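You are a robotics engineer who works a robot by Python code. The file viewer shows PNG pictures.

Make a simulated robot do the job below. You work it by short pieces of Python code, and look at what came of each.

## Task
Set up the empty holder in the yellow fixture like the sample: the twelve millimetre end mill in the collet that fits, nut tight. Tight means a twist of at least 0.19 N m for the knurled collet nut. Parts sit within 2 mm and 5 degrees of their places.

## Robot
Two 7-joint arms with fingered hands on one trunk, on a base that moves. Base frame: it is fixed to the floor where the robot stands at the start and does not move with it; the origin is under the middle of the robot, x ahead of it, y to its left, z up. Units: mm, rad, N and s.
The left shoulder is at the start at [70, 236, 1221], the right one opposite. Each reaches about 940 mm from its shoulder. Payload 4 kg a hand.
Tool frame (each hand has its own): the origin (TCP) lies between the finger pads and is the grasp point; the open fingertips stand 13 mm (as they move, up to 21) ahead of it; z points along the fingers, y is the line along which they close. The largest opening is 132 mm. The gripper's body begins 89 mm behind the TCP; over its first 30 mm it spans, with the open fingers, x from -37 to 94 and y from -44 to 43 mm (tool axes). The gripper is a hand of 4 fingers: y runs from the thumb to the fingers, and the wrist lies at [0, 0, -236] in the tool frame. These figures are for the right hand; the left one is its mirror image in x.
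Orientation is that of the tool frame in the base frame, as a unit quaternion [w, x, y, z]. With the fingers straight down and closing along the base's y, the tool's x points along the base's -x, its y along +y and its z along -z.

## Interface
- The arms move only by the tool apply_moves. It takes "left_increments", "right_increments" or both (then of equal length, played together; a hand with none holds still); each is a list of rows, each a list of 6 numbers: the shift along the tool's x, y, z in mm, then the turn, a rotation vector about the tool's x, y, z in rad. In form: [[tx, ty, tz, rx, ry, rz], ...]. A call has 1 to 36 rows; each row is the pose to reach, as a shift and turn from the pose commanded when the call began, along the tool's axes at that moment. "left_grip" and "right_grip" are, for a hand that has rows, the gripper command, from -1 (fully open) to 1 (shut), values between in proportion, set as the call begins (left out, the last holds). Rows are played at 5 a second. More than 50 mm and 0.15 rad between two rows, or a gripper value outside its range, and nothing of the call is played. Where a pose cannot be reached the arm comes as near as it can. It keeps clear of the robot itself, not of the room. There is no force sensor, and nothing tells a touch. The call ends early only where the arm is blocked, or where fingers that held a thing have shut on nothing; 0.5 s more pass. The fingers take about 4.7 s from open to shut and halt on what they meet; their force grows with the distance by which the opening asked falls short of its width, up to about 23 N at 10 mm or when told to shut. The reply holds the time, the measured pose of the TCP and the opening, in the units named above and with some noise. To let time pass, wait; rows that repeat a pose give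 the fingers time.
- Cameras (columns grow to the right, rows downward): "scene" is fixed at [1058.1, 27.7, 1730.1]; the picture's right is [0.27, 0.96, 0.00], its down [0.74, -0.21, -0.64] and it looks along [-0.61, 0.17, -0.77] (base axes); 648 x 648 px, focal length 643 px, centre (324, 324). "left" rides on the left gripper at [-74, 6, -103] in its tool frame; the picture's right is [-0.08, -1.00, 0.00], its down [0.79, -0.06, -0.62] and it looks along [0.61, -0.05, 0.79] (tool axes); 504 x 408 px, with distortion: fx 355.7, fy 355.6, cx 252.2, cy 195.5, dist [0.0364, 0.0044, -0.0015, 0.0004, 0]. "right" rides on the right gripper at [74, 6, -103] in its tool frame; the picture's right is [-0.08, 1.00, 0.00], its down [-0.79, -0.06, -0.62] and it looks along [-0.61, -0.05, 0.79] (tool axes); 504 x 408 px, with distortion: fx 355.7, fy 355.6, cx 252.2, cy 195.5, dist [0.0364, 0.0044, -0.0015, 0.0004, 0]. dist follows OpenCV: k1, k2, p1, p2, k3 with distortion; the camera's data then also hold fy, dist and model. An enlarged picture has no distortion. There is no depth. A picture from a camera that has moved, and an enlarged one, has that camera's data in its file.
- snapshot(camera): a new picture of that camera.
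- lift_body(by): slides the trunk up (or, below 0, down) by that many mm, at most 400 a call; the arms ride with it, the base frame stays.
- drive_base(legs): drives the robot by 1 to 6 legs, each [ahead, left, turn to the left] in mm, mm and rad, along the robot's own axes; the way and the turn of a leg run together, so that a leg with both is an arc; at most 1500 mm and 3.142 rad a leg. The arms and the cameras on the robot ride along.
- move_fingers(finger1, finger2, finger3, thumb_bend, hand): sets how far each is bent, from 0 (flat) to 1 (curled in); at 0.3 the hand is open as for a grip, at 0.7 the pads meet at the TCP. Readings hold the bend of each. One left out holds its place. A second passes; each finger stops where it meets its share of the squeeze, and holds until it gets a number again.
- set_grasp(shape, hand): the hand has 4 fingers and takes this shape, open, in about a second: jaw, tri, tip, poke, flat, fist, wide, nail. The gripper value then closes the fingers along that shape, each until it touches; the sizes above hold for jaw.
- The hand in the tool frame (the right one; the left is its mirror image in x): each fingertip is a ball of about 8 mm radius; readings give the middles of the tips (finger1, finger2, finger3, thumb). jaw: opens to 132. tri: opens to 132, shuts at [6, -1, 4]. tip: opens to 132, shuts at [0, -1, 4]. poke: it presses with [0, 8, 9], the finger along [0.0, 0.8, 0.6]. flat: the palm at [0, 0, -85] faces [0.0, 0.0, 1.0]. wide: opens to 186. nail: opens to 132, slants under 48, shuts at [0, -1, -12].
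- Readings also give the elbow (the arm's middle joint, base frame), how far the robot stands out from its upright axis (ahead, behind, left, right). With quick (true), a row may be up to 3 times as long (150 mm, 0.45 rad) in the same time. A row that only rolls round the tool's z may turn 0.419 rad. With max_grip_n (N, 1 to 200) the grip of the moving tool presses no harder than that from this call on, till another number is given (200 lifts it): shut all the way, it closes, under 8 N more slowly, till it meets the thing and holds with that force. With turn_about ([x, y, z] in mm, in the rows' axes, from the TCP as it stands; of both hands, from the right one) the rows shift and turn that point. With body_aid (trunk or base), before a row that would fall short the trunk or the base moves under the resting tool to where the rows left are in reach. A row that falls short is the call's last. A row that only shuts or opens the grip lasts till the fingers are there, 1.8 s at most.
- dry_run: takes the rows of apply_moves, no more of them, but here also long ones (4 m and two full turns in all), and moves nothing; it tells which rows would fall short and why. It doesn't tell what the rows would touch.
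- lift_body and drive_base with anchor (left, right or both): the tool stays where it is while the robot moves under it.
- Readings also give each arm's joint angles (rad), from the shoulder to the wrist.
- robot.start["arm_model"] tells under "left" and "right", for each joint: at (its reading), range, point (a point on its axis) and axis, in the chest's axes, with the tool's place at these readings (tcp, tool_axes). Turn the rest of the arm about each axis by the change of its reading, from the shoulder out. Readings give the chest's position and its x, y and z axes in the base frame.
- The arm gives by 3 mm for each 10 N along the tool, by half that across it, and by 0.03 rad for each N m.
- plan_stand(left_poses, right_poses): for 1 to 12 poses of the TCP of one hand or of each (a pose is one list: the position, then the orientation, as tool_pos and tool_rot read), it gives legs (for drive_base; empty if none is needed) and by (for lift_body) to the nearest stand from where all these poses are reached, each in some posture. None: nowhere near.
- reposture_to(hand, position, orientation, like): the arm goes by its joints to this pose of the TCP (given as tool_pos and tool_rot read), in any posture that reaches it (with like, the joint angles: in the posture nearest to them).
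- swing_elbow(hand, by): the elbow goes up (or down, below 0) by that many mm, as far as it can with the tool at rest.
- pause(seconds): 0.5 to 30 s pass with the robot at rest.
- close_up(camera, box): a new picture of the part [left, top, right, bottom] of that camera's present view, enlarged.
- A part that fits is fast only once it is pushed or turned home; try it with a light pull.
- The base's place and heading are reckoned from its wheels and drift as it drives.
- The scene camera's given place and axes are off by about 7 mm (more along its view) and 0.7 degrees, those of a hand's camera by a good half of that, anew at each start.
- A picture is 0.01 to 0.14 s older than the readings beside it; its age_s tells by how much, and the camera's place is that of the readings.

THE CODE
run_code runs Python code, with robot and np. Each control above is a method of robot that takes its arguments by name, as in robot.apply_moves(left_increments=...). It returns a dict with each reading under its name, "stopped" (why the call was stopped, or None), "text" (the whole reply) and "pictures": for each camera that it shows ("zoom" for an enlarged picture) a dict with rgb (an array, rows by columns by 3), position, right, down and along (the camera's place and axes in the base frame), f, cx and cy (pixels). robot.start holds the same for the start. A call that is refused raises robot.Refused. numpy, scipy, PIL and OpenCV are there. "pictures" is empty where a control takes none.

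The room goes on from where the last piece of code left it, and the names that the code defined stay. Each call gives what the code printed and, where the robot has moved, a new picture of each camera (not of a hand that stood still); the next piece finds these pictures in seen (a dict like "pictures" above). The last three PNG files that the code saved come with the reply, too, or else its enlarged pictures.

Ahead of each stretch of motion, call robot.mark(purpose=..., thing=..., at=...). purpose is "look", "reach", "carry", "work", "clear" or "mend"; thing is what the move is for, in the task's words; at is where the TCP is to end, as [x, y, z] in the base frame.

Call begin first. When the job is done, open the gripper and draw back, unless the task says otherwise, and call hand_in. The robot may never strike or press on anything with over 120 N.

Request:
begin()

```text
The code runs in /workdir/runs/start0.
t: 0.0
left_tool_pos: [346.3, 340.7, 1165.8]
left_tool_rot: [-0.001, 0.0, 1.0, -0.001]
left_opening: 131.7
left_shape: jaw
left_bend: [0.3, 0.3, 0.3, 0.3]
left_fingertips: [[-22.6, 73.8, 4.5], [-0.1, 73.9, 4.7], [22.5, 73.8, 5.1], [-0.3, -76.2, 4.0]]
left_joint angles: [0.099, 2.342, 0.394, 2.257, -1.323, 0.876, -2.215]
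left_elbow: [72.0, 477.4, 1476.0]
right_tool_pos: [335.6, 18.8, 1096.3]
right_tool_rot: [-0.001, 0.001, 1.0, 0.0]
right_opening: 132.0
right_shape: jaw
right_bend: [0.3, 0.3, 0.3, 0.3]
right_fingertips: [[22.7, 74.6, 4.7], [-0.4, 73.0, 4.8], [-23.1, 73.7, 4.9], [-0.9, -74.6, 4.1]]
right_joint angles: [2.327, 0.208, -1.655, 2.131, -1.199, 0.654, 2.018]
right_elbow: [323.4, -276.4, 1455.0]
trunk travel left (down, up): [-700.0, 240.0]
robot x, y, heading: [1.1, -1.0, -0.003]
stands out: [447.0, 288.0, 561.0, 343.0]
chest position: [2.7, 1.2, 1219.5]
chest axes: [[1.0, 0.0, -0.0023], [0.0, 1.0, -0.0013], [0.0023, 0.0013, 1.0]]
at 0 s; pictures: scene, right, left
```

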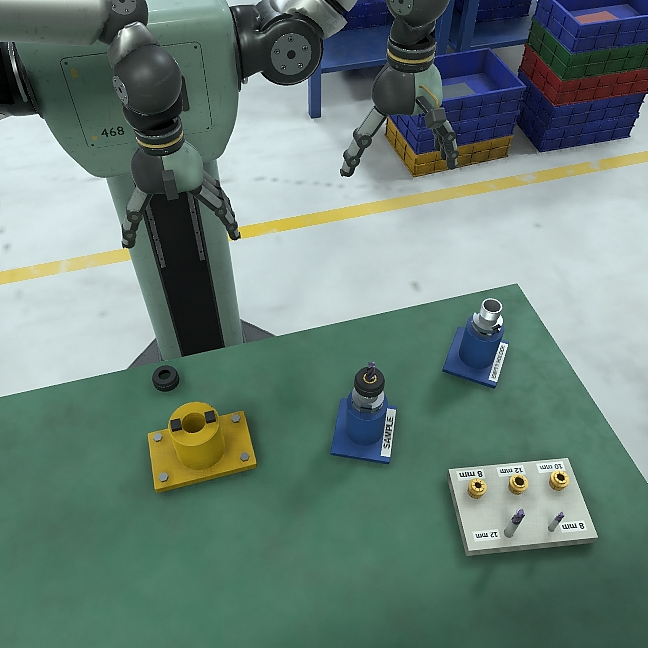

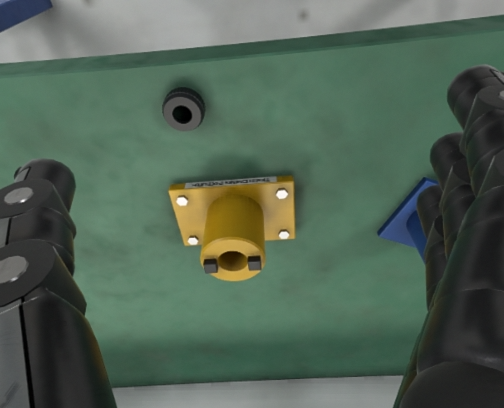

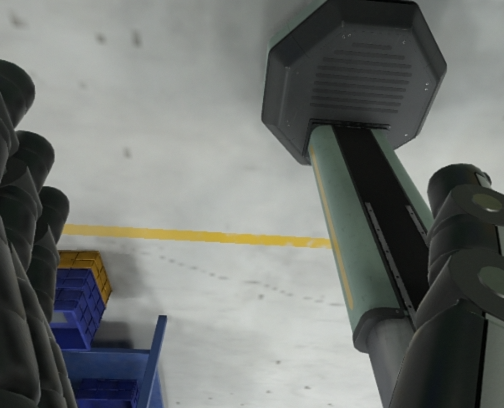

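```python
from PIL import Image
import json
print({k:(v if k not in('pictures','text') else None) for k,v in robot.start.items()})
for k,p in robot.start['pictures'].items():
    print(k,{a:b for a,b in p.items() if a!='rgb'})
Z={}
def zoom(cam,box,name):
    r=robot.close_up(camera=cam,box=box); p=r['pictures']['zoom']; Z[name]=p
    Image.fromarray(p['rgb']).save(name+'.png'); print(name,p['rgb'].shape,{a:b for a,b in p.items() if a!='rgb'}); return p
zoom('scene',[135,350,275,490],'fix')
zoom('scene',[310,355,420,465],'samp')
zoom('scene',[420,285,530,395],'hold')
```

```text
{'stopped': None, 'text': None, 't': 0.0, 'left_tool_pos': [346.3, 340.7, 1165.8], 'left_tool_rot': [-0.001, 0.0, 1.0, -0.001], 'left_opening': 131.7, 'left_shape': 'jaw', 'left_bend': [0.3, 0.3, 0.3, 0.3], 'left_fingertips': [[-22.6, 73.8, 4.5], [-0.1, 73.9, 4.7], [22.5, 73.8, 5.1], [-0.3, -76.2, 4.0]], 'left_joint angles': [0.099, 2.342, 0.394, 2.257, -1.323, 0.876, -2.215], 'left_elbow': [72.0, 477.4, 1476.0], 'right_tool_pos': [335.6, 18.8, 1096.3], 'right_tool_rot': [-0.001, 0.001, 1.0, 0.0], 'right_opening': 132.0, 'right_shape': 'jaw', 'right_bend': [0.3, 0.3, 0.3, 0.3], 'right_fingertips': [[22.7, 74.6, 4.7], [-0.4, 73.0, 4.8], [-23.1, 73.7, 4.9], [-0.9, -74.6, 4.1]], 'right_joint angles': [2.327, 0.208, -1.655, 2.131, -1.199, 0.654, 2.018], 'right_elbow': [323.4, -276.4, 1455.0], 'trunk travel left (down, up)': [-700.0, 240.0], 'robot x, y, heading': [1.1, -1.0, -0.003], 'stands out': [447.0, 288.0, 561.0, 343.0], 'chest position': [2.7, 1.2, 1219.5], 'chest axes': [[1.0, 0.0, -0.0023], [0.0, 1.0, -0.0013], [0.0023, 0.0013, 1.0]], 'pictures': None, 'arm_model': {'left': {'at': [0.10018, 2.3431, 0.39427, 2.25689, -1.32226, 0.87616, -2.21517], 'range': [[-1.15192, 2.96706], [-0.40143, 2.56563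], [-2.56563, 2.56563], [0.03491, 2.51327], [-1.46608, 1.46608], [-2.00713, 2.00713], [-3.00197, 3.00197]], 'point': [[67.2, 160.7, 0.6], [67.2, 233.9, 0.7], [59.8, 308.5, 73.2], [70.4, 474.0, 253.7], [292.0, 300.9, 234.2], [340.4, 337.2, 184.2], [340.6, 337.3, 129.2]], 'axis': [[0.0, -1.0, -0.0013], [0.9948, -0.0001, 0.1022], [0.0713, -0.7154, -0.695], [0.4497, 0.645, -0.6178], [-0.5088, -0.3835, -0.7707], [-0.6009, 0.7993, -0.001], [-0.0037, -0.0015, 1.0]], 'slides': [False, False, False, False, False, False, False], 'tcp': [341.3, 337.6, -52.1], 'tool_axes': [[-1.0, -0.0003, -0.0037], [-0.0003, 1.0, 0.0015], [0.0037, 0.0015, -1.0]]}, 'right': {'at': [2.326, 0.20769, -1.6544, 2.13017, -1.19887, 0.65537, 2.01778], 'range': [[-1.15192, 2.96706], [-0.40143, 2.56563], [-2.56563, 2.56563], [0.03491, 2.51327], [-1.46608, 1.46608], [-2.00713, 2.00713], [-3.00197, 3.00197]], 'point': [[67.2, -163.8, 0.2], [67.2, -237.1, 0.1], [141.3, -258.6, 70.2], [320.7, -278.4, 236.1], [286.4, -5.4, 174.9], [329.8, 15.5, 112.9], [330.0, 15.6, 57.9]], 'axis': [[0.0, -1.0, -0.0013], [0.687, 0.0009, -0.7266], [0.711, -0.2071, 0.672], [-0.6721, 0.0807, 0.736], [0.7123, 0.3419, 0.613], [-0.4327, 0.9016, -0.0002], [0.0041, 0.0018, -1.0]], 'slides': [False, False, False, False, False, False, False], 'tcp': [330.7, 15.9, -123.5], 'tool_axes': [[-1.0, -0.0005, -0.0041], [-0.0005, 1.0, 0.0018], [0.0041, 0.0018, -1.0]]}}}
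scene {'position': array([1058.1,   27.7, 1730.1]), 'right': array([0.266, 0.964, 0.   ]), 'down': array([ 0.7434, -0.2052, -0.6366]), 'along': array([-0.6136,  0.1694, -0.7712]), 'f': 642.8, 'cx': 324.0, 'cy': 324.0, 'age_s': 0.098}
right {'position': array([ 260.9,   25.2, 1198.7]), 'right': array([ 0.0771,  0.997 , -0.0014]), 'down': array([ 0.7851, -0.0598,  0.6164]), 'along': array([ 0.6146, -0.0486, -0.7874]), 'f': 355.7, 'cx': 252.2, 'cy': 195.5, 'fy': 355.6, 'dist': array([ 0.0364,  0.0044, -0.0015,  0.0004,  0.    ]), 'model': 'radial', 'age_s': 0.098}
left {'position': array([ 421.1,  346.3, 1267.9]), 'right': array([ 0.0788, -0.9969,  0.001 ]), 'down': array([-0.7856, -0.0616,  0.6157]), 'along': array([-0.6137, -0.0493, -0.7879]), 'f': 355.7, 'cx': 252.2, 'cy': 195.5, 'fy': 355.6, 'dist': array([ 0.0364,  0.0044, -0.0015,  0.0004,  0.    ]), 'model': 'radial', 'age_s': 0.08}
fix (648, 648, 3) {'position': array([1058.1,   27.7, 1730.1]), 'right': array([0.266, 0.964, 0.   ]), 'down': array([ 0.7434, -0.2052, -0.6366]), 'along': array([-0.6136,  0.1694, -0.7712]), 'f': 2975.0, 'cx': 874.8, 'cy': -120.3, 'age_s': 0.098}
samp (648, 648, 3) {'position': array([1058.1,   27.7, 1730.1]), 'right': array([0.266, 0.964, 0.   ]), 'down': array([ 0.7434, -0.2052, -0.6366]), 'along': array([-0.6136,  0.1694, -0.7712]), 'f': 3786.4, 'cx': 82.5, 'cy': -182.6, 'age_s': 0.098}
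hold (648, 648, 3) {'position': array([1058.1,   27.7, 1730.1]), 'right': array([0.266, 0.964, 0.   ]), 'down': array([ 0.7434, -0.2052, -0.6366]), 'along': array([-0.6136,  0.1694, -0.7712]), 'f': 3786.4, 'cx': -565.5, 'cy': 229.7, 'age_s': 0.098}
at 0 s; pictures: fix.png, samp.png, hold.png
```

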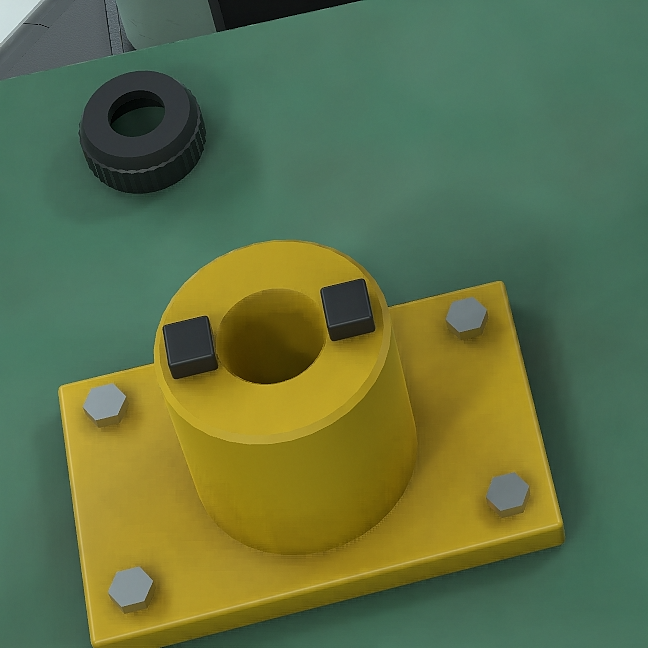

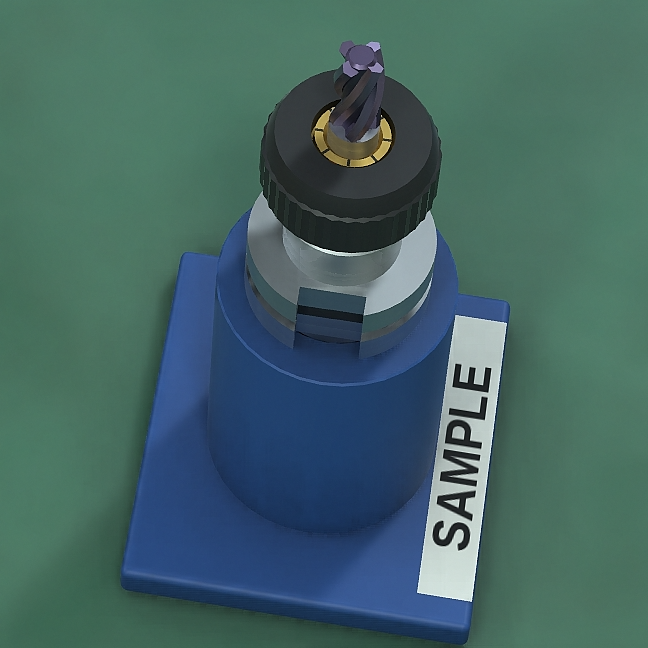

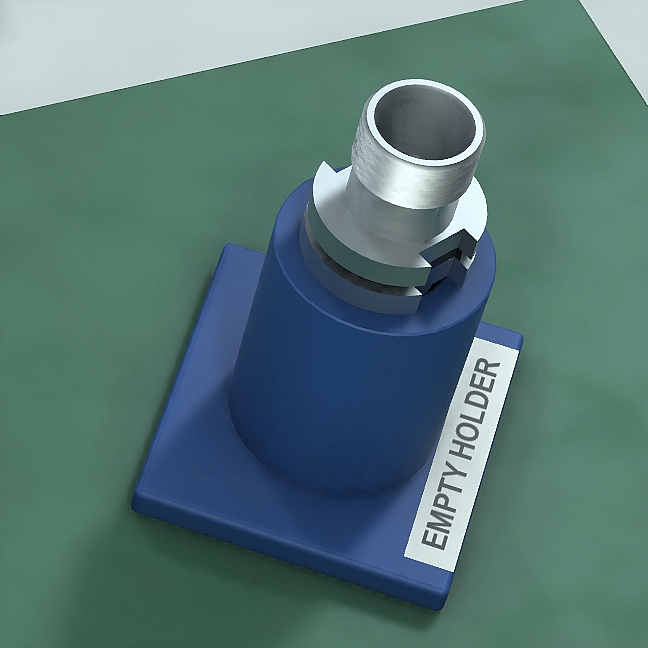

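```python
zoom('scene',[440,420,605,585],'tray')
zoom('right',[150,160,310,290],'fixR')
zoom('right',[142,75,226,143],'nutR')
```

```text
tray (648, 648, 3) {'position': array([1058.1,   27.7, 1730.1]), 'right': array([0.266, 0.964, 0.   ]), 'down': array([ 0.7434, -0.2052, -0.6366]), 'along': array([-0.6136,  0.1694, -0.7712]), 'f': 2524.3, 'cx': -455.6, 'cy': -377.0, 'age_s': 0.098}
fixR (408, 504, 3) {'position': array([ 260.9,   25.2, 1198.7]), 'right': array([ 0.0771,  0.997 , -0.0014]), 'down': array([ 0.7851, -0.0598,  0.6164]), 'along': array([ 0.6146, -0.0486, -0.7874]), 'f': 1118.1, 'cx': 321.3, 'cy': 111.5, 'age_s': 0.098}
nutR (408, 504, 3) {'position': array([ 260.9,   25.2, 1198.7]), 'right': array([ 0.0771,  0.997 , -0.0014]), 'down': array([ 0.7851, -0.0598,  0.6164]), 'along': array([ 0.6146, -0.0486, -0.7874]), 'f': 2144.2, 'cx': 661.2, 'cy': 722.6, 'age_s': 0.098}
at 0 s; pictures: tray.png, fixR.png, nutR.png
```

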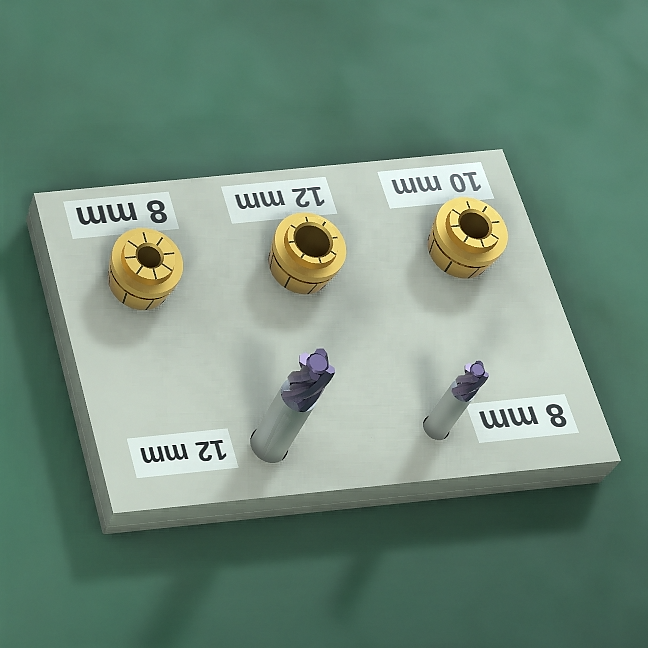

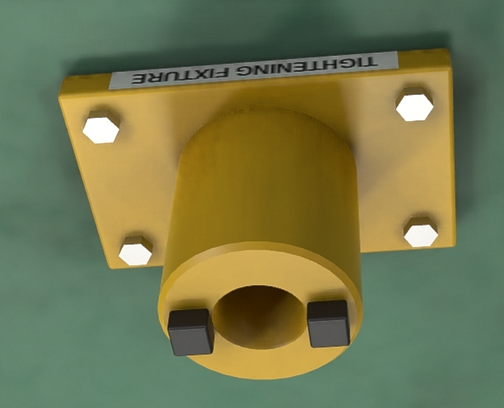

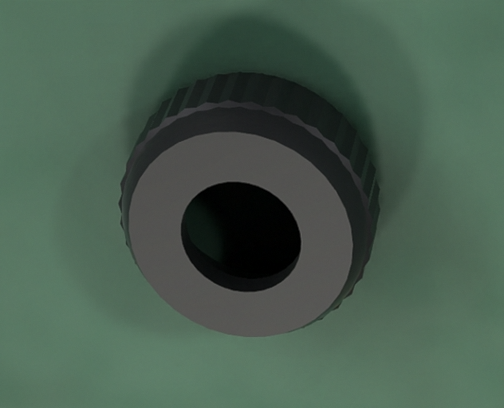

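```python
import cv2
from scipy.spatial.transform import Rotation as Rot
from scipy.optimize import least_squares
np.set_printoptions(precision=2,suppress=True,linewidth=150)
def ray(p,uv):
    u,v=uv
    if 'dist' in p and p['dist'] is not None:
        K=np.array([[p['f'],0,p['cx']],[0,p.get('fy',p['f']),p['cy']],[0,0,1]])
        x,y=cv2.undistortPoints(np.array([[[u,v]]],float),K,np.array(p['dist'],float))[0,0]
    else:
        x=(u-p['cx'])/p['f']; y=(v-p['cy'])/p['f']
    d=p['along']+x*p['right']+y*p['down']; return np.array(p['position'],float),d/np.linalg.norm(d)
def proj(p,X):
    X=np.atleast_2d(X)-p['position']
    x=X@p['right']/(X@p['along']); y=X@p['down']/(X@p['along'])
    if 'dist' in p and p['dist'] is not None:
        k1,k2,p1,p2,k3=p['dist']; r2=x*x+y*y; s=1+k1*r2+k2*r2*r2
        x,y=x*s+2*p1*x*y+p2*(r2+2*x*x), y*s+p1*(r2+2*y*y)+2*p2*x*y
    return np.c_[p['cx']+p['f']*x,p['cy']+p.get('fy',p['f'])*y]
def onz(p,uv,z):
    o,d=ray(p,uv); return o+d*(z-o[2])/d[2]
def tri(*obs):
    A=np.zeros((3,3));b=np.zeros(3);rs=[]
    for p,uv in obs:
        o,d=ray(p,uv);M=np.eye(3)-np.outer(d,d);A+=M;b+=M@o;rs.append((o,M))
    X=np.linalg.solve(A,b); return X,[round(float(np.linalg.norm(M@(X-o))),2) for o,M in rs]
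a=[(104,404),(466,316),(507,492),(131,587),(188,339),(346,302),(272,336)]
b=[(100,130),(414,107),(421,235),(134,252),(189,342),(330,333),(260,317)]
for i,j in zip(a,b): print(tri((Z['fix'],i),(Z['fixR'],j)))
print('nut',tri((Z['fix'],(136,113)),(Z['nutR'],(241,236))))
```

```text
(array([521.11, -82.87, 868.69]), [3.07, 3.07])
(array([518.92,  37.02, 868.81]), [2.5, 2.5])
(array([586.45,  38.01, 867.98]), [2.68, 2.68])
(array([588.04, -81.98, 867.4 ]), [2.92, 2.92])
(array([553.94, -45.93, 946.8 ]), [2.79, 2.79])
(array([553.17,   2.33, 946.5 ]), [2.89, 2.89])
(array([553.53, -21.89, 937.48]), [2.78, 2.78])
nut (array([409.39, -59.21, 871.78]), [3.09, 3.09])
at 0 s; pictures: none, as the robot has not moved
```

```python
def P(n,pts,z):
    out=np.array([onz(Z[n],q,z) for q in pts]); print(n,z,out, 'sides',np.linalg.norm(np.diff(out,axis=0),axis=1)); return out
h=P('hold',[(227,243),(523,335),(445,596),(132,494)],860); print(h.mean(0))
s=P('samp',[(183,252),(510,299),(469,631),(121,574)],860); print(s.mean(0))
f=P('fix',[(59,386),(504,280),(563,527),(92,645)],862); print(f.mean(0))
t=P('tray',[(35,193),(502,149),(621,461),(113,513)],872)
def onaxis(p,uv,xy):
    o,d=ray(p,uv); k=np.dot(np.array(xy[:2])-o[:2],d[:2])/np.dot(d[:2],d[:2]); return o+k*d
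hc=h.mean(0); sc=s.mean(0)
for nm,uv in [('top',(425,122)),('flange',(400,208)),('stand top',(384,252))]:
    X=onaxis(Z['hold'],uv,hc); print(nm,X,'mm/px',(X-Z['hold']['position'])@Z['hold']['along']/Z['hold']['f'])
for nm,uv in [('milltip',(361,56)),('collet',(353,135)),('nut top',(353,133)),('flange',(342,238)),('stand top',(337,279))]:
    X=onaxis(Z['samp'],uv,sc); print(nm,X,'mm/px',(X-Z['samp']['position'])@Z['samp']['along']/Z['samp']['f'])
zoom('scene',[465,450,573,558],'tray6')
zoom('scene',[110,150,250,290],'rh')
zoom('scene',[330,60,470,200],'lh')
```

```text
hold 860 [[433.38 444.44 860.  ]
 [488.49 513.89 860.  ]
 [566.32 452.75 860.  ]
 [511.16 382.57 860.  ]] sides [88.65 98.97 89.26]
[499.84 448.41 860.  ]
samp 860 [[520.94 204.38 860.  ]
 [558.8  285.14 860.  ]
 [649.2  242.07 860.  ]
 [610.32 161.54 860.  ]] sides [ 89.2  100.13  89.42]
[584.81 223.29 860.  ]
fix 862 [[ 505.36 -100.48  862.  ]
 [ 504.2    49.62  862.  ]
 [ 600.31   50.33  862.  ]
 [ 600.95  -99.54  862.  ]] sides [150.11  96.12 149.88]
[552.71 -25.02 862.  ]
tray 872 [[688.54 318.83 872.  ]
 [718.42 495.12 872.  ]
 [836.82 475.22 872.  ]
 [806.8  298.49 872.  ]] sides [178.8  120.06 179.27]
top [500.55 449.36 987.15] mm/px 0.2605390764507614
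flange [500.75 449.62 952.34] mm/px 0.26760761501107777
stand top [500.37 449.12 933.42] mm/px 0.27149996799251364
milltip [ 585.2   224.21 1028.93] mm/px 0.2282397393858627
collet [585.16 224.13 997.38] mm/px 0.23466687294306535
nut top [585.14 224.08 998.19] mm/px 0.2345024327843212
flange [585.06 223.89 953.45] mm/px 0.24361911766964683
stand top [584.96 223.64 934.99] mm/px 0.24738479336179714
tray6 (648, 648, 3) {'position': array([1058.1,   27.7, 1730.1]), 'right': array([0.27, 0.96, 0.  ]), 'down': array([ 0.74, -0.21, -0.64]), 'along': array([-0.61,  0.17, -0.77]), 'f': 3856.5, 'cx': -846.0, 'cy': -756.0, 'age_s': 0.098}
rh (648, 648, 3) {'position': array([1058.1,   27.7, 1730.1]), 'right': array([0.27, 0.96, 0.  ]), 'down': array([ 0.74, -0.21, -0.64]), 'along': array([-0.61,  0.17, -0.77]), 'f': 2975.0, 'cx': 990.5, 'cy': 805.4, 'age_s': 0.098}
lh (648, 648, 3) {'position': array([1058.1,   27.7, 1730.1]), 'right': array([0.27, 0.96, 0.  ]), 'down': array([ 0.74, -0.21, -0.64]), 'along': array([-0.61,  0.17, -0.77]), 'f': 2975.0, 'cx': -27.8, 'cy': 1221.9, 'age_s': 0.098}
at 0 s; pictures: tray6.png, rh.png, lh.png
```

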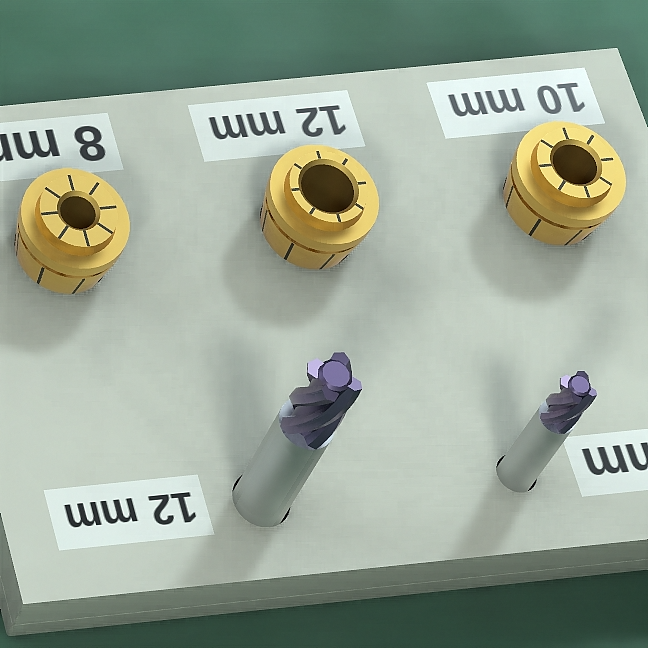

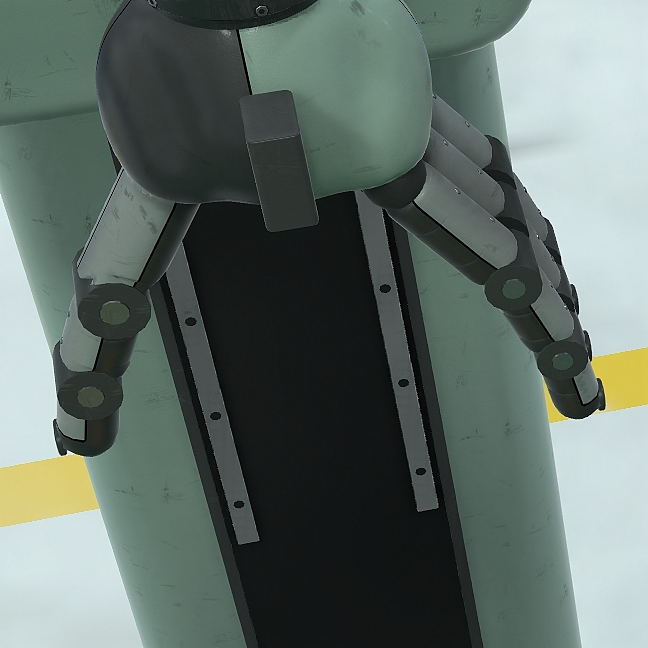

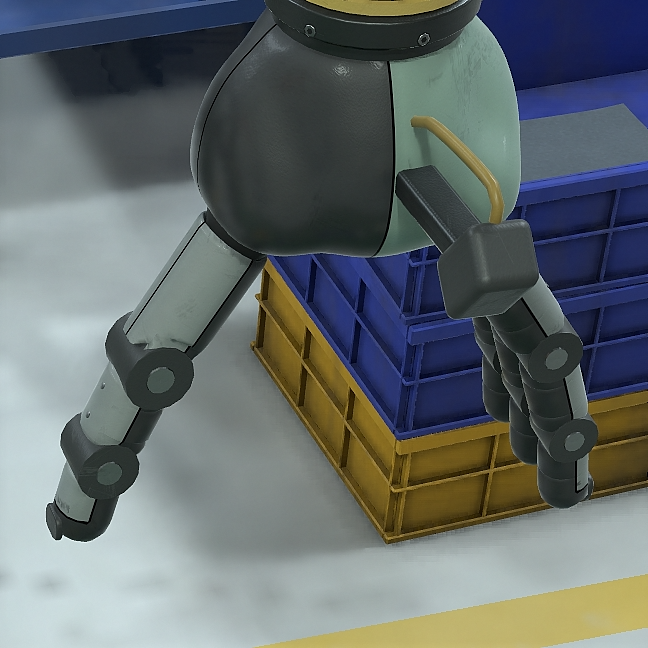

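```python
def q2R(q): return Rot.from_quat([q[1],q[2],q[3],q[0]]).as_matrix()
def R2q(R):
    q=Rot.from_matrix(R).as_quat(); return [float(q[3]),float(q[0]),float(q[1]),float(q[2])]
def readavg(n=12):
    rs=[robot.snapshot(camera='scene') for _ in range(n)]
    return rs
r=robot.snapshot(camera='left'); print(r.keys()); print(r['text'])
r=robot.snapshot(camera='left'); print(r['text']); print({a:b for a,b in r['pictures']['left'].items() if a!='rgb'})
```

```text
dict_keys(['stopped', 'text', 'taken', 'pictures'])
taken
taken
{'position': array([ 421.1,  346.3, 1267.9]), 'right': array([ 0.08, -1.  ,  0.  ]), 'down': array([-0.79, -0.06,  0.62]), 'along': array([-0.61, -0.05, -0.79]), 'f': 355.7, 'cx': 252.2, 'cy': 195.5, 'fy': 355.6, 'dist': array([ 0.04,  0.  , -0.  ,  0.  ,  0.  ]), 'model': 'radial', 'age_s': 0.08}
at 0 s; pictures: none, as the robot has not moved
```

```python
def tool(r,h): return np.array(r[h+'_tool_pos'],float), q2R(r[h+'_tool_rot'])
def tips(r,h):
    p,R=tool(r,h); return p+np.array(r[h+'_fingertips'])@R.T
def circ(c,rad,n=(0,0,1),N=90,a0=0,a1=360):
    n=np.array(n,float);n/=np.linalg.norm(n)
    a=np.array([1,0,0.])-n*n[0]; a/=np.linalg.norm(a); b=np.cross(n,a)
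    t=np.radians(np.linspace(a0,a1,N)); return np.array(c)+rad*(np.outer(np.cos(t),a)+np.outer(np.sin(t),b))
def ball(p,c,rad=8): return circ(c,rad,np.array(c)-p['position'])
def draw(p,curves,name,s=1,col=(255,0,0),gain=1,crop=None):
    im=p['rgb']
    if gain!=1: im=(255*(im/255.)**(1/gain)).astype(np.uint8)
    im=cv2.resize(np.ascontiguousarray(im),None,fx=s,fy=s,interpolation=cv2.INTER_CUBIC)
    for c in curves:
        uv=(proj(p,c))*s-0.5
        cv2.polylines(im,[np.round(uv*16).astype(np.int32)],False,col,1,cv2.LINE_AA,4)
    if crop: im=im[crop[1]*s:crop[3]*s,crop[0]*s:crop[2]*s]
    if name: Image.fromarray(im).save(name+'.png')
    return im
S=robot.start
a=draw(Z['rh'],[ball(Z['rh'],c) for c in tips(S,'right')],None)
b=draw(Z['lh'],[ball(Z['lh'],c) for c in tips(S,'left')],None)
Image.fromarray(np.hstack([a,b])).save('o1.png')
pp=S['pictures']
draw(pp['right'],[ball(pp['right'],c) for c in tips(S,'right')],'o2',2,gain=1.5)
draw(pp['left'],[ball(pp['left'],c) for c in tips(S,'left')],'o3',2,gain=1.5)
np.set_printoptions(precision=4)
for h in('left','right'):
    p,R=tool(S,h); c=pp[h]; print(h,R.T@(c['position']-p),R.T@c['right'],R.T@c['down'],R.T@c['along'])
np.set_printoptions(precision=2)
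```

```text
left [ -74.5956    5.3956 -102.2604] [-0.0788 -0.9969  0.0008] [ 0.7868 -0.0628 -0.614 ] [ 0.6121 -0.0477  0.7892]
right [  74.9173    6.2504 -102.2504] [-0.0751  0.9972  0.0012] [-0.784  -0.0582 -0.618 ] [-0.6163 -0.0474  0.7862]
at 0 s; pictures: o1.png, o2.png, o3.png
```

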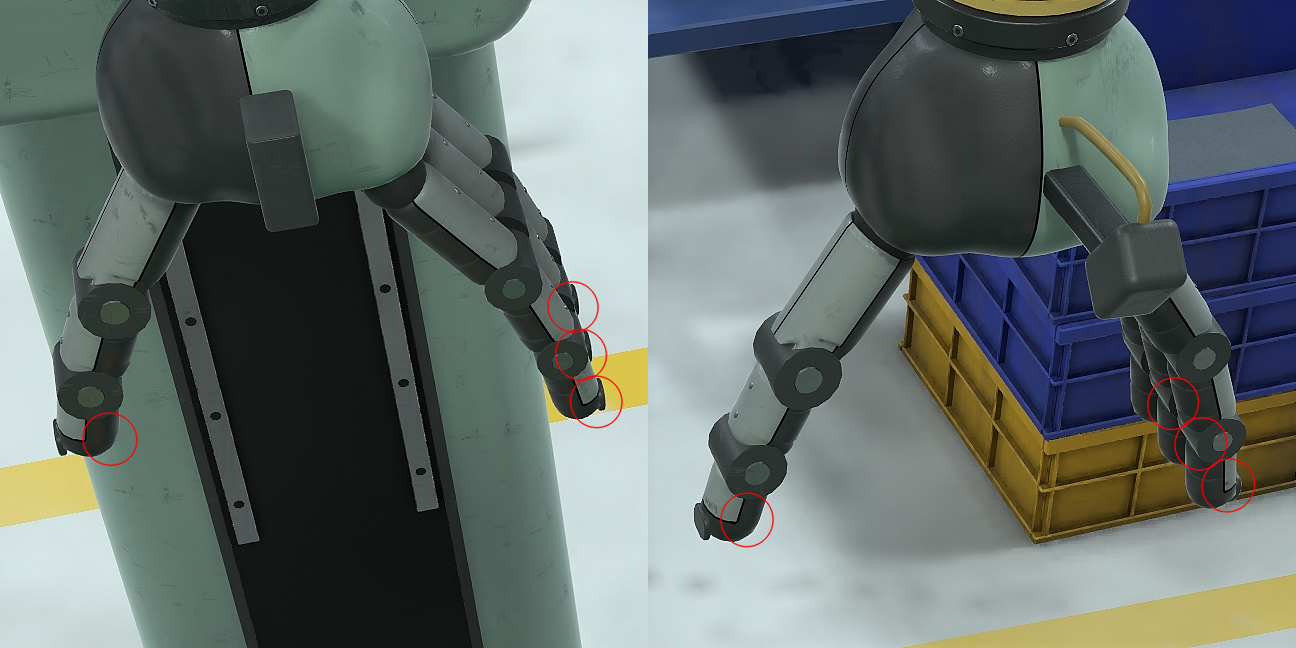

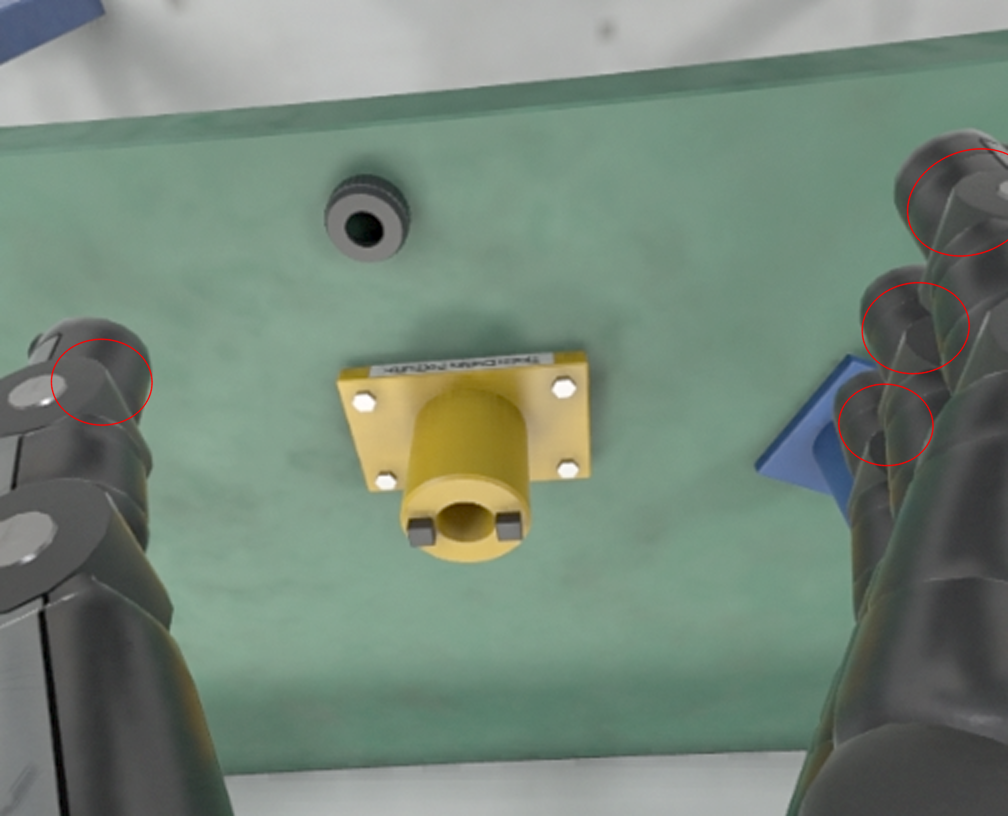

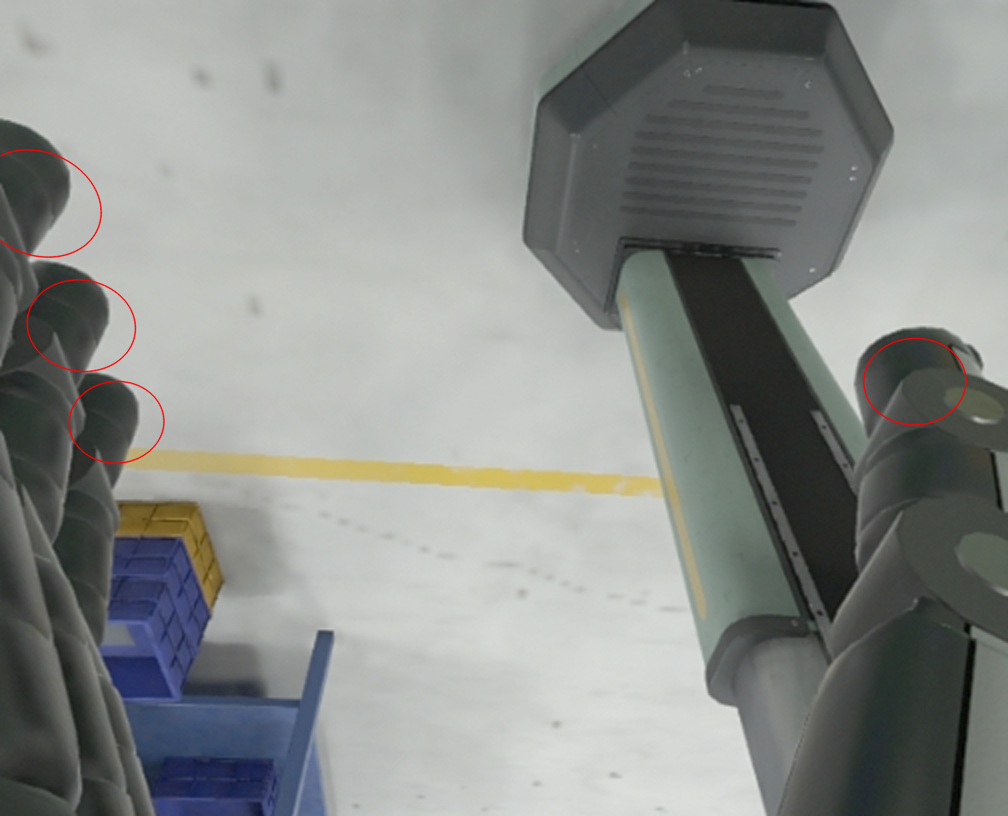

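```python
R0=np.diag([-1.,1,-1])
def Ry(deg): return Rot.from_euler('z',deg,degrees=True).as_matrix()@R0
def pose(p,deg): return [float(v) for v in p]+R2q(Ry(deg))
T=Z['tray6']
mh=onz(T,(262,500),872); print('mill hole',mh, onaxis(T,(335,374),mh), onaxis(T,(307,422),mh))
ch=onz(T,(309,226),872); print('collet hole',ch, onaxis(T,(327,186),ch))
for y in (0,40,70,-40,180):
    print(y,robot.plan_stand(left_poses=[pose((503,455,975),0),pose((503,455,1060),0),pose((555,-20,975),70),pose((555,-20,1100),70),pose((740,410,890),y),pose((810,375,925),y),pose((810,375,1000),y)],right_poses=[pose((410,-58,872),0),pose((555,-20,1000),0),pose((555,-20,1080),0)])['text'])
AM=S['arm_model']
def fk(h,q,chest=np.array([2.7,1.2,1219.5]),CR=np.eye(3),full=False):
    m=AM[h]; R=np.eye(3); t=np.zeros(3); pts=[]
    for i in range(7):
        a=np.array(m['axis'][i]);a=a/np.linalg.norm(a); c=np.array(m['point'][i])
        pts.append(R@c+t)
        Ri=Rot.from_rotvec(a*(q[i]-m['at'][i])).as_matrix()
        t=t+R@(c-Ri@c); R=R@Ri
    p=chest+CR@(R@np.array(m['tcp'])+t); RR=CR@R@np.array(m['tool_axes']).T
    return (p,RR,chest+np.array(pts)@CR.T) if full else (p,RR)
def ik(h,p,R,q0,chest):
    lo,hi=np.array(AM[h]['range']).T
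    def f(q):
        a,b=fk(h,q,chest); return np.r_[a-p,300*Rot.from_matrix(b@R.T).as_rotvec(),1.0*(q-q0)[:6]]
    s=least_squares(f,np.clip(q0,lo+.011,hi-.011),bounds=(lo+.01,hi-.01)); return s.x,np.linalg.norm(s.fun[:6])
for ch_ in ([100,0,1220],[130,50,1220]):
    ch_=np.array(ch_,float); print(ch_)
    q=np.array(AM['left']['at'])
    for p,y in [((503,455,975),0),((555,-20,1060),70),((555,-20,975),70),((740,410,890),40),((810,375,925),40),((555,-20,1100),40)]:
        q,e=ik('left',np.array(p),Ry(y),q,ch_); print('L',p,y,q,round(e,1),fk('left',q,ch_,full=True)[2][3])
    q=np.array(AM['right']['at'])
    for p,y in [((400,-150,1050),40),((410,-58,872),0),((555,-20,1080),0),((555,-20,1000),0)]:
        q,e=ik('right',np.array(p),Ry(y),q,ch_); print('R',p,y,q,round(e,1),fk('right',q,ch_,full=True)[2][3])
```

```text
mill hole [799.35 360.52 872.  ] [799.43 360.58 941.91] [799.37 360.54 916.27]
collet hole [741.23 400.86 872.  ] [740.79 400.48 892.6 ]
0 legs: [[150.0, 0.0, 0.0], [0.0, 0.0, -0.262]]
by: -100.0
40 legs: [[150.0, 0.0, 0.0], [0.0, 0.0, -0.262]]
by: -100.0
70 legs: [[150.0, 0.0, 0.0], [0.0, 0.0, -0.262]]
by: -100.0
-40 legs: [[150.0, 0.0, 0.0], [0.0, 0.0, -0.262]]
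by: -100.0
180 legs: [[150.0, 0.0, 0.0], [0.0, 0.0, -0.262]]
by: -100.0
[ 100.    0. 1220.]
L (503, 455, 975) 0 [-0.26  2.1   0.08  2.06 -1.14  0.35 -2.49] 0.0 [ 242.05  533.01 1383.79]
L (555, -20, 1060) 70 [-1.14  2.56  1.53  2.1  -1.3   0.37 -0.32] 101.6 [ 446.51  399.73 1347.8 ]
L (555, -20, 975) 70 [-1.14  2.56  1.3   2.14 -1.11  0.24 -0.31] 106.7 [ 448.87  400.65 1341.23]
L (740, 410, 890) 40 [-1.14  2.56  0.52  1.22 -0.87  0.58 -1.78] 10.8 [ 449.38  412.92 1320.67]
L (810, 375, 925) 40 [-1.14  2.56  0.68  1.17 -0.96  0.53 -1.81] 54.2 [ 450.27  409.54 1324.11]
L (555, -20, 1100) 40 [-1.05  2.56  1.54  2.08 -1.31  0.45 -0.83] 103.1 [ 434.02  399.69 1372.31]
R (400, -150, 1050) 40 [ 2.1   0.69 -1.53  2.5  -1.46  0.58  1.16] 15.3 [ 414.38 -434.04 1367.68]
R (410, -58, 872) 0 [ 1.7   0.31 -1.83  2.34 -1.32 -0.06  2.01] 0.0 [ 505.57 -313.34 1256.95]
R (555, -20, 1080) 0 [ 2.12  0.26 -1.71  1.8  -1.46  0.52  1.53] 0.0 [ 462.38 -295.05 1396.66]
R (555, -20, 1000) 0 [ 1.99  0.26 -1.78  1.86 -1.36  0.36  1.6 ] 0.0 [ 483.78 -295.66 1354.3 ]
[ 130.   50. 1220.]
L (503, 455, 975) 0 [-0.22  2.09  0.12  2.25 -1.15  0.31 -2.31] 0.0 [ 264.88  583.67 1385.71]
L (555, -20, 1060) 70 [-1.14  2.56  1.54  2.18 -1.21  0.36 -0.2 ] 131.3 [ 476.16  449.71 1348.6 ]
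L (555, -20, 975) 70 [-1.14  2.56  1.33  2.22 -1.04  0.23 -0.22] 137.6 [ 478.65  450.49 1341.95]
L (740, 410, 890) 40 [-1.14  2.54  0.64  1.36 -0.97  0.48 -1.7 ] 0.0 [ 477.31  465.36 1322.1 ]
L (810, 375, 925) 40 [-1.14  2.56  0.77  1.28 -1.03  0.47 -1.73] 41.5 [ 480.57  457.69 1326.39]
L (555, -20, 1100) 40 [-1.03  2.56  1.54  2.16 -1.19  0.46 -0.7 ] 131.7 [ 460.37  449.68 1378.59]
R (400, -150, 1050) 40 [ 2.23  0.84 -1.67  2.5  -1.46  0.67  0.98] 48.1 [ 401.52 -424.54 1373.53]
R (410, -58, 872) 0 [ 1.59  0.46 -1.75  2.5  -1.46 -0.12  2.04] 2.9 [ 522.65 -312.58 1221.16]
R (555, -20, 1080) 0 [ 2.14  0.42 -1.69  2.   -1.46  0.52  1.59] 0.0 [ 476.45 -299.5  1396.31]
R (555, -20, 1000) 0 [ 2.01  0.41 -1.77  2.06 -1.36  0.34  1.64] 0.0 [ 499.26 -298.8  1354.07]
at 0 s; pictures: scene
```

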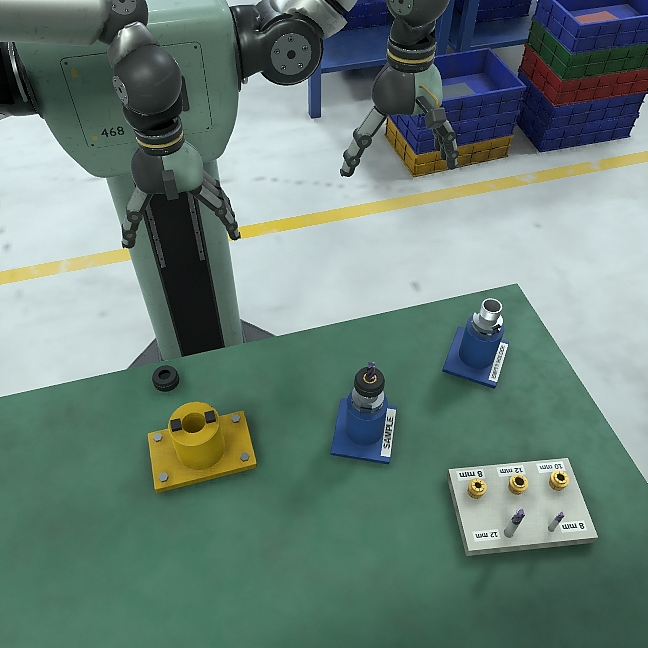

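```python
print('table',[onz(pp['scene'],q,850) for q in [(0,398),(260,339),(518,284),(648,484)]])
print('table R',[onz(pp['right'],q,850) for q in [(0,64),(500,16),(115,388),(400,376)]])
for z in (100,200): print('base',z,np.array([onz(pp['left'],q,z) for q in [(305,165),(262,120),(268,50),(325,0),(415,3),(446,62),(420,132)]]))
zoom('right',[0,0,126,102],'leg')
for z in (0,300,600): print([onz(pp['right'],q,z) for q in [(52,7),(0,33)]])
def ik2(h,p,R,q0,chest,CR=np.eye(3)):
    lo,hi=np.array(AM[h]['range']).T
    def f(q):
        a,b=fk(h,q,chest,CR); m=np.minimum(q-lo,hi-q)
        return np.r_[a-p,300*Rot.from_matrix(b@R.T).as_rotvec(),0.5*(q-q0)[:6],3*np.maximum(0,.35-m)]
    s=least_squares(f,np.clip(q0,lo+.011,hi-.011),bounds=(lo+.01,hi-.01)); return s.x,np.linalg.norm(s.fun[:6]),np.minimum(s.x-lo,hi-s.x).min()
for ch_,hd in (([130,330,1220],0),([130,330,1150],0),([110,400,1150],0),([110,300,1150],0.3),([100,220,1150],0.45)):
    ch_=np.array(ch_,float); print(ch_,hd); CR=Rot.from_euler('z',hd).as_matrix()
    q=np.array(AM['right']['at'])
    for p,y in [((503,455,1080),0),((503,455,975),0),((555,-20,1100),0),((555,-20,975),0),((745,407,888),0),((803,367,920),0),((803,367,1020),0),((410,-58,868),0),((555,-20,990),0)]:
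        q,e,m=ik2('right',np.array(p),Ry(y),q,ch_,CR); print('R',p,y,q,round(e,1),round(m,2),fk('right',q,ch_,CR,full=True)[2][3])
```

```text
table [array([ 368.08, -326.77,  850.  ]), array([360.86, 104.54, 850.  ]), array([360.86, 596.85, 850.  ]), array([779.31, 599.71, 850.  ])]
table R [array([ 357.2 , -222.87,  850.  ]), array([351.31, 234.76, 850.  ]), array([1026.51, -325.16,  850.  ]), array([1017.06,  264.93,  850.  ])]
base 100 [[-322.02   79.8   100.  ]
 [-145.11  265.36  100.  ]
 [  93.21  269.56  100.  ]
 [ 241.46  120.29  100.  ]
 [ 251.   -139.88  100.  ]
 [  96.1  -298.81  100.  ]
 [-150.23 -310.42  100.  ]]
base 200 [[-258.39  102.62  200.  ]
 [ -96.63  272.29  200.  ]
 [ 121.28  276.13  200.  ]
 [ 256.84  139.65  200.  ]
 [ 265.56  -98.25  200.  ]
 [ 123.93 -243.57  200.  ]
 [-101.31 -254.19  200.  ]]
leg (408, 504, 3) {'position': array([ 260.9,   25.2, 1198.7]), 'right': array([ 0.08,  1.  , -0.  ]), 'down': array([ 0.79, -0.06,  0.62]), 'along': array([ 0.61, -0.05, -0.79]), 'f': 1440.6, 'cx': 1003.5, 'cy': 777.8, 'age_s': 0.098}
[array([ 441.05, -588.85,    0.  ]), array([ 501.66, -778.18,    0.  ])]
[array([ 395.97, -435.17,  300.  ]), array([ 441.4 , -577.11,  300.  ])]
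[array([ 350.88, -281.49,  600.  ]), array([ 381.15, -376.05,  600.  ])]
[ 130.  330. 1220.] 0
R (503, 455, 1080) 0 [ 2.33 -0.12 -1.78  1.73 -1.12  0.69  1.93] 0.0 0.28 [ 449.43  165.25 1449.91]
R (503, 455, 975) 0 [ 2.08 -0.16 -1.83  1.77 -1.13  0.43  1.96] 0.0 0.24 [ 495.42  178.71 1379.37]
R (555, -20, 1100) 0 [ 2.72  0.94 -2.43  2.06 -1.46  0.59  0.87] 0.0 0.01 [ 309.   -176.74 1411.03]
R (555, -20, 975) 0 [ 2.38  1.07 -2.36  2.14 -1.34  0.28  0.95] 0.0 0.12 [ 340.35 -202.09 1339.06]
R (745, 407, 888) 0 [ 1.76 -0.32 -2.25  0.79 -1.13  0.64  1.19] 0.0 0.08 [ 516.93  225.36 1263.54]
R (803, 367, 920) 0 [ 1.75 -0.39 -2.56  0.51 -1.05  0.97  1.09] 2.9 0.01 [ 511.6   240.87 1250.3 ]
R (803, 367, 1020) 0 [ 1.95 -0.37 -2.56  0.6  -1.09  1.1   1.09] 7.6 0.01 [ 500.83  235.55 1315.58]
R (410, -58, 868) 0 [ 2.36  1.56 -2.56  2.46 -1.46 -0.14  0.88] 10.7 0.01 [ 230.78 -254.26 1216.55]
R (555, -20, 990) 0 [ 2.42  1.07 -2.36  2.14 -1.36  0.31  0.95] 0.0 0.1 [ 336.79 -200.77 1346.33]
[ 130.  330. 1150.] 0
R (503, 455, 1080) 0 [ 2.49 -0.11 -1.79  1.64 -1.12  0.89  1.86] 0.0 0.29 [ 408.99  162.76 1418.29]
R (503, 455, 975) 0 [ 2.25 -0.13 -1.79  1.75 -1.12  0.61  1.95] 0.0 0.27 [ 465.83  169.12 1359.12]
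R (555, -20, 1100) 0 [ 2.89  0.79 -2.54  1.95 -1.46  0.78  0.77] 0.0 0.01 [ 285.35 -141.4  1392.98]
R (555, -20, 975) 0 [ 2.6   1.01 -2.42  2.12 -1.4   0.46  0.93] 0.0 0.07 [ 321.88 -189.84 1311.89]
R (745, 407, 888) 0 [ 1.92 -0.32 -2.27  0.85 -1.14  0.78  1.22] 0.0 0.09 [ 507.18  223.58 1242.26]
R (803, 367, 920) 0 [ 1.89 -0.38 -2.56  0.57 -1.08  1.07  1.09] 5.0 0.01 [ 505.29  237.65 1226.18]
R (803, 367, 1020) 0 [ 2.1  -0.35 -2.56  0.67 -1.08  1.19  1.1 ] 17.4 0.01 [ 486.59  229.06 1289.28]
R (410, -58, 868) 0 [ 2.54  1.35 -2.56  2.5  -1.46  0.1   1.06] 39.3 0.01 [ 272.22 -241.91 1212.82]
R (555, -20, 990) 0 [ 2.63  1.   -2.41  2.1  -1.42  0.49  0.91] 0.0 0.05 [ 318.68 -187.33 1318.55]
[ 110.  400. 1150.] 0
R (503, 455, 1080) 0 [ 2.49  0.06 -1.84  1.79 -1.12  0.85  1.8 ] 0.0 0.34 [ 393.43  170.26 1423.7 ]
R (503, 455, 975) 0 [ 2.32  0.04 -1.91  1.92 -1.01  0.61  1.92] 0.0 0.44 [ 438.23  179.   1380.9 ]
R (555, -20, 1100) 0 [ 2.82  0.85 -2.56  1.84 -1.46  0.65  0.66] 42.9 0.01 [ 278.17  -88.   1370.36]
R (555, -20, 975) 0 [ 2.63  1.06 -2.52  1.93 -1.46  0.43  0.66] 0.0 0.01 [ 289.53 -131.84 1299.  ]
R (745, 407, 888) 0 [ 1.93 -0.15 -2.25  0.96 -1.14  0.7   1.14] 0.0 0.25 [ 502.15  238.1  1252.14]
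R (803, 367, 920) 0 [ 1.87 -0.27 -2.56  0.56 -1.15  1.04  0.92] 2.5 0.01 [ 499.62  273.13 1224.61]
R (803, 367, 1020) 0 [ 2.07 -0.25 -2.56  0.65 -1.19  1.14  0.9 ] 16.7 0.01 [ 481.11  265.7  1286.95]
R (410, -58, 868) 0 [ 2.45  1.39 -2.56  2.22 -1.46  0.06  0.75] 71.3 0.01 [ 247.56 -175.96 1193.51]
R (555, -20, 990) 0 [ 2.68  1.03 -2.55  1.92 -1.46  0.47  0.65] 0.0 0.01 [ 286.44 -126.67 1310.97]
[ 110.  300. 1150.] 0.3
R (503, 455, 1080) 0 [ 2.5   0.1  -1.92  1.76 -1.13  0.86  2.  ] 0.0 0.34 [ 453.32  153.7  1422.71]
R (503, 455, 975) 0 [ 2.32  0.08 -1.98  1.89 -1.01  0.61  2.13] 0.0 0.46 [ 494.68  171.02 1380.15]
R (555, -20, 1100) 0 [ 2.96  0.88 -2.56  2.18 -1.46  0.69  1.21] 106.1 0.01 [ 385.47 -132.81 1374.99]
R (555, -20, 975) 0 [ 2.74  1.11 -2.56  2.27 -1.46  0.4   1.24] 77.6 0.01 [ 419.26 -170.92 1295.7 ]
R (745, 407, 888) 0 [ 1.97  0.09 -2.24  1.16 -1.13  0.61  1.38] 0.0 0.32 [ 559.48  185.04 1267.97]
R (803, 367, 920) 0 [ 1.96  0.06 -2.34  0.89 -1.22  0.76  1.12] 0.0 0.23 [ 559.24  193.09 1261.93]
R (803, 367, 1020) 0 [ 2.12 -0.06 -2.56  0.79 -1.25  1.08  1.04] 0.1 0.01 [ 528.4   220.15 1307.74]
R (410, -58, 868) 0 [ 2.34  1.36 -2.56  2.5  -1.46  0.02  1.36] 123.2 0.01 [ 422.73 -203.15 1193.69]
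R (555, -20, 990) 0 [ 2.79  1.08 -2.56  2.28 -1.46  0.45  1.25] 81.0 0.01 [ 414.56 -166.77 1308.21]
[ 100.  220. 1150.] 0.45
R (503, 455, 1080) 0 [ 2.48  0.02 -2.01  1.6  -1.13  0.89  2.03] 0.0 0.34 [ 457.37  150.91 1416.31]
R (503, 455, 975) 0 [ 2.31  0.03 -2.05  1.73 -1.    0.66  2.16] 0.0 0.43 [ 496.76  166.95 1373.93]
R (555, -20, 1100) 0 [ 2.96  0.87 -2.56  2.22 -1.46  0.74  1.39] 101.6 0.01 [ 436.01 -162.77 1379.33]
R (555, -20, 975) 0 [ 2.85  1.11 -2.56  2.44 -1.46  0.46  1.53] 69.9 0.01 [ 462.61 -204.87 1305.6 ]
R (745, 407, 888) 0 [ 1.94  0.08 -2.28  1.03 -1.16  0.65  1.41] 0.0 0.29 [ 564.44  176.45 1256.77]
R (803, 367, 920) 0 [ 1.92  0.05 -2.39  0.77 -1.25  0.81  1.15] 0.0 0.17 [ 563.84  183.13 1249.16]
R (803, 367, 1020) 0 [ 2.04 -0.05 -2.56  0.62 -1.4   1.07  0.97] 5.9 0.01 [ 537.05  205.85 1284.14]
R (410, -58, 868) 0 [ 2.35  1.39 -2.56  2.5  -1.46  0.09  1.49] 121.9 0.01 [ 478.4  -236.53 1187.63]
R (555, -20, 990) 0 [ 2.9   1.08 -2.56  2.44 -1.46  0.51  1.54] 71.9 0.01 [ 455.24 -203.18 1317.04]
at 0 s; pictures: leg.png
```

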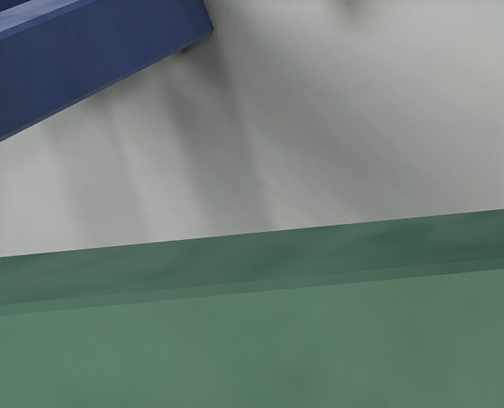

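```python
import time
def fkJ(h,q):
    m=AM[h]; R=np.eye(3); t=np.zeros(3); pts=[];ax=[]
    for i in range(7):
        a=AX[h][i]; c=PT[h][i]; pts.append(R@c+t); ax.append(R@a)
        th=q[i]-m['at'][i]; K=KK[h][i]; Ri=np.eye(3)+np.sin(th)*K+(1-np.cos(th))*K@K
        t=t+R@(c-Ri@c); R=R@Ri
    p=R@np.array(m['tcp'])+t; RR=R@TA[h]; ax=np.array(ax); pts=np.array(pts)
    return p,RR,np.vstack([np.cross(ax,p-pts).T,300*ax.T]),pts
AX={h:[np.array(a)/np.linalg.norm(a) for a in AM[h]['axis']] for h in AM}; PT={h:np.array(AM[h]['point']) for h in AM}
KK={h:[np.array([[0,-a[2],a[1]],[a[2],0,-a[0]],[-a[1],a[0],0]]) for a in AX[h]] for h in AM}
TA={h:Rot.from_matrix(np.array(AM[h]['tool_axes']).T).as_matrix() for h in AM}
def ik3(h,p,R,q,ch,hd,it=40):
    CR=Rot.from_euler('z',hd).as_matrix(); p=CR.T@(np.array(p)-ch); R=CR.T@R; lo,hi=np.array(AM[h]['range']).T; q=q.copy()
    for k in range(it):
        a,b,J,pts=fkJ(h,q); e=np.r_[p-a,300*cv2.Rodrigues(R@b.T)[0][:,0]]
        Ji=J.T@np.linalg.inv(J@J.T+25*np.eye(6)); g=np.exp(-(q-lo)/.15)-np.exp(-(hi-q)/.15)
        dq=Ji@e+(0.15 if k<it-4 else 0)*(g-Ji@(J@g)); dq*=min(1,.3/(np.abs(dq).max()+1e-9)); q=np.clip(q+dq,lo,hi)
    return q,np.linalg.norm(e),np.minimum(q-lo,hi-q)[:6].min(),ch+CR@pts[3]
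LP=[((503,455,1080),0),((503,455,975),0),((555,-20,1100),60),((555,-20,975),60),((745,407,888),30),((803,367,920),30),((803,367,1020),30)]
RP=[((410,-58,868),0),((555,-20,1070),0),((555,-20,990),0)]
t0=time.time();res=[]
for bx in (100,150,190):
  for by in (-150,-75,0):
    for hd in (-0.45,-0.3,-0.15,0):
      for cz in (1220,1120):
        ch=np.array([bx,by,cz],float); out=[]
        for h,L in(('left',LP),('right',RP)):
            q=np.array(AM[h]['at']); ms=[]
            for p,y in L:
                q,e,m,_=ik3(h,p,Ry(y),q,ch,hd,25); ms.append(m-e/100)
            out.append(min(ms))
        res.append((min(out),bx,by,hd,cz,*out))
res=np.array(res); print(res[np.argsort(-res[:,0])][:10]); print(res[np.argsort(-res[:,5])][:8],time.time()-t0)
```

```text
[[   0.07  150.    -75.     -0.3  1220.      0.07    0.1 ]
 [   0.05  150.   -150.     -0.15 1220.      0.08    0.05]
 [   0.05  100.      0.     -0.45 1220.      0.05    0.07]
 [   0.05  100.    -75.     -0.3  1220.      0.06    0.05]
 [   0.01  190.   -150.     -0.15 1220.      0.01    0.01]
 [   0.    190.    -75.     -0.3  1220.      0.      0.1 ]
 [  -0.02  190.   -150.      0.   1220.     -0.02    0.1 ]
 [  -0.11  100.    -75.     -0.3  1120.     -0.11    0.04]
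 [  -0.18  150.    -75.     -0.15 1220.     -0.18    0.23]
 [  -0.2   100.      0.     -0.45 1120.     -0.2     0.06]]
[[   0.05  150.   -150.     -0.15 1220.      0.08    0.05]
 [   0.07  150.    -75.     -0.3  1220.      0.07    0.1 ]
 [  -0.93  100.   -150.     -0.3  1220.      0.06   -0.93]
 [   0.05  100.    -75.     -0.3  1220.      0.06    0.05]
 [   0.05  100.      0.     -0.45 1220.      0.05    0.07]
 [  -0.7   100.    -75.     -0.45 1220.      0.03   -0.7 ]
 [   0.01  190.   -150.     -0.15 1220.      0.01    0.01]
 [   0.    190.    -75.     -0.3  1220.      0.      0.1 ]] 6.967759132385254
at 0 s; pictures: none, as the robot has not moved
```

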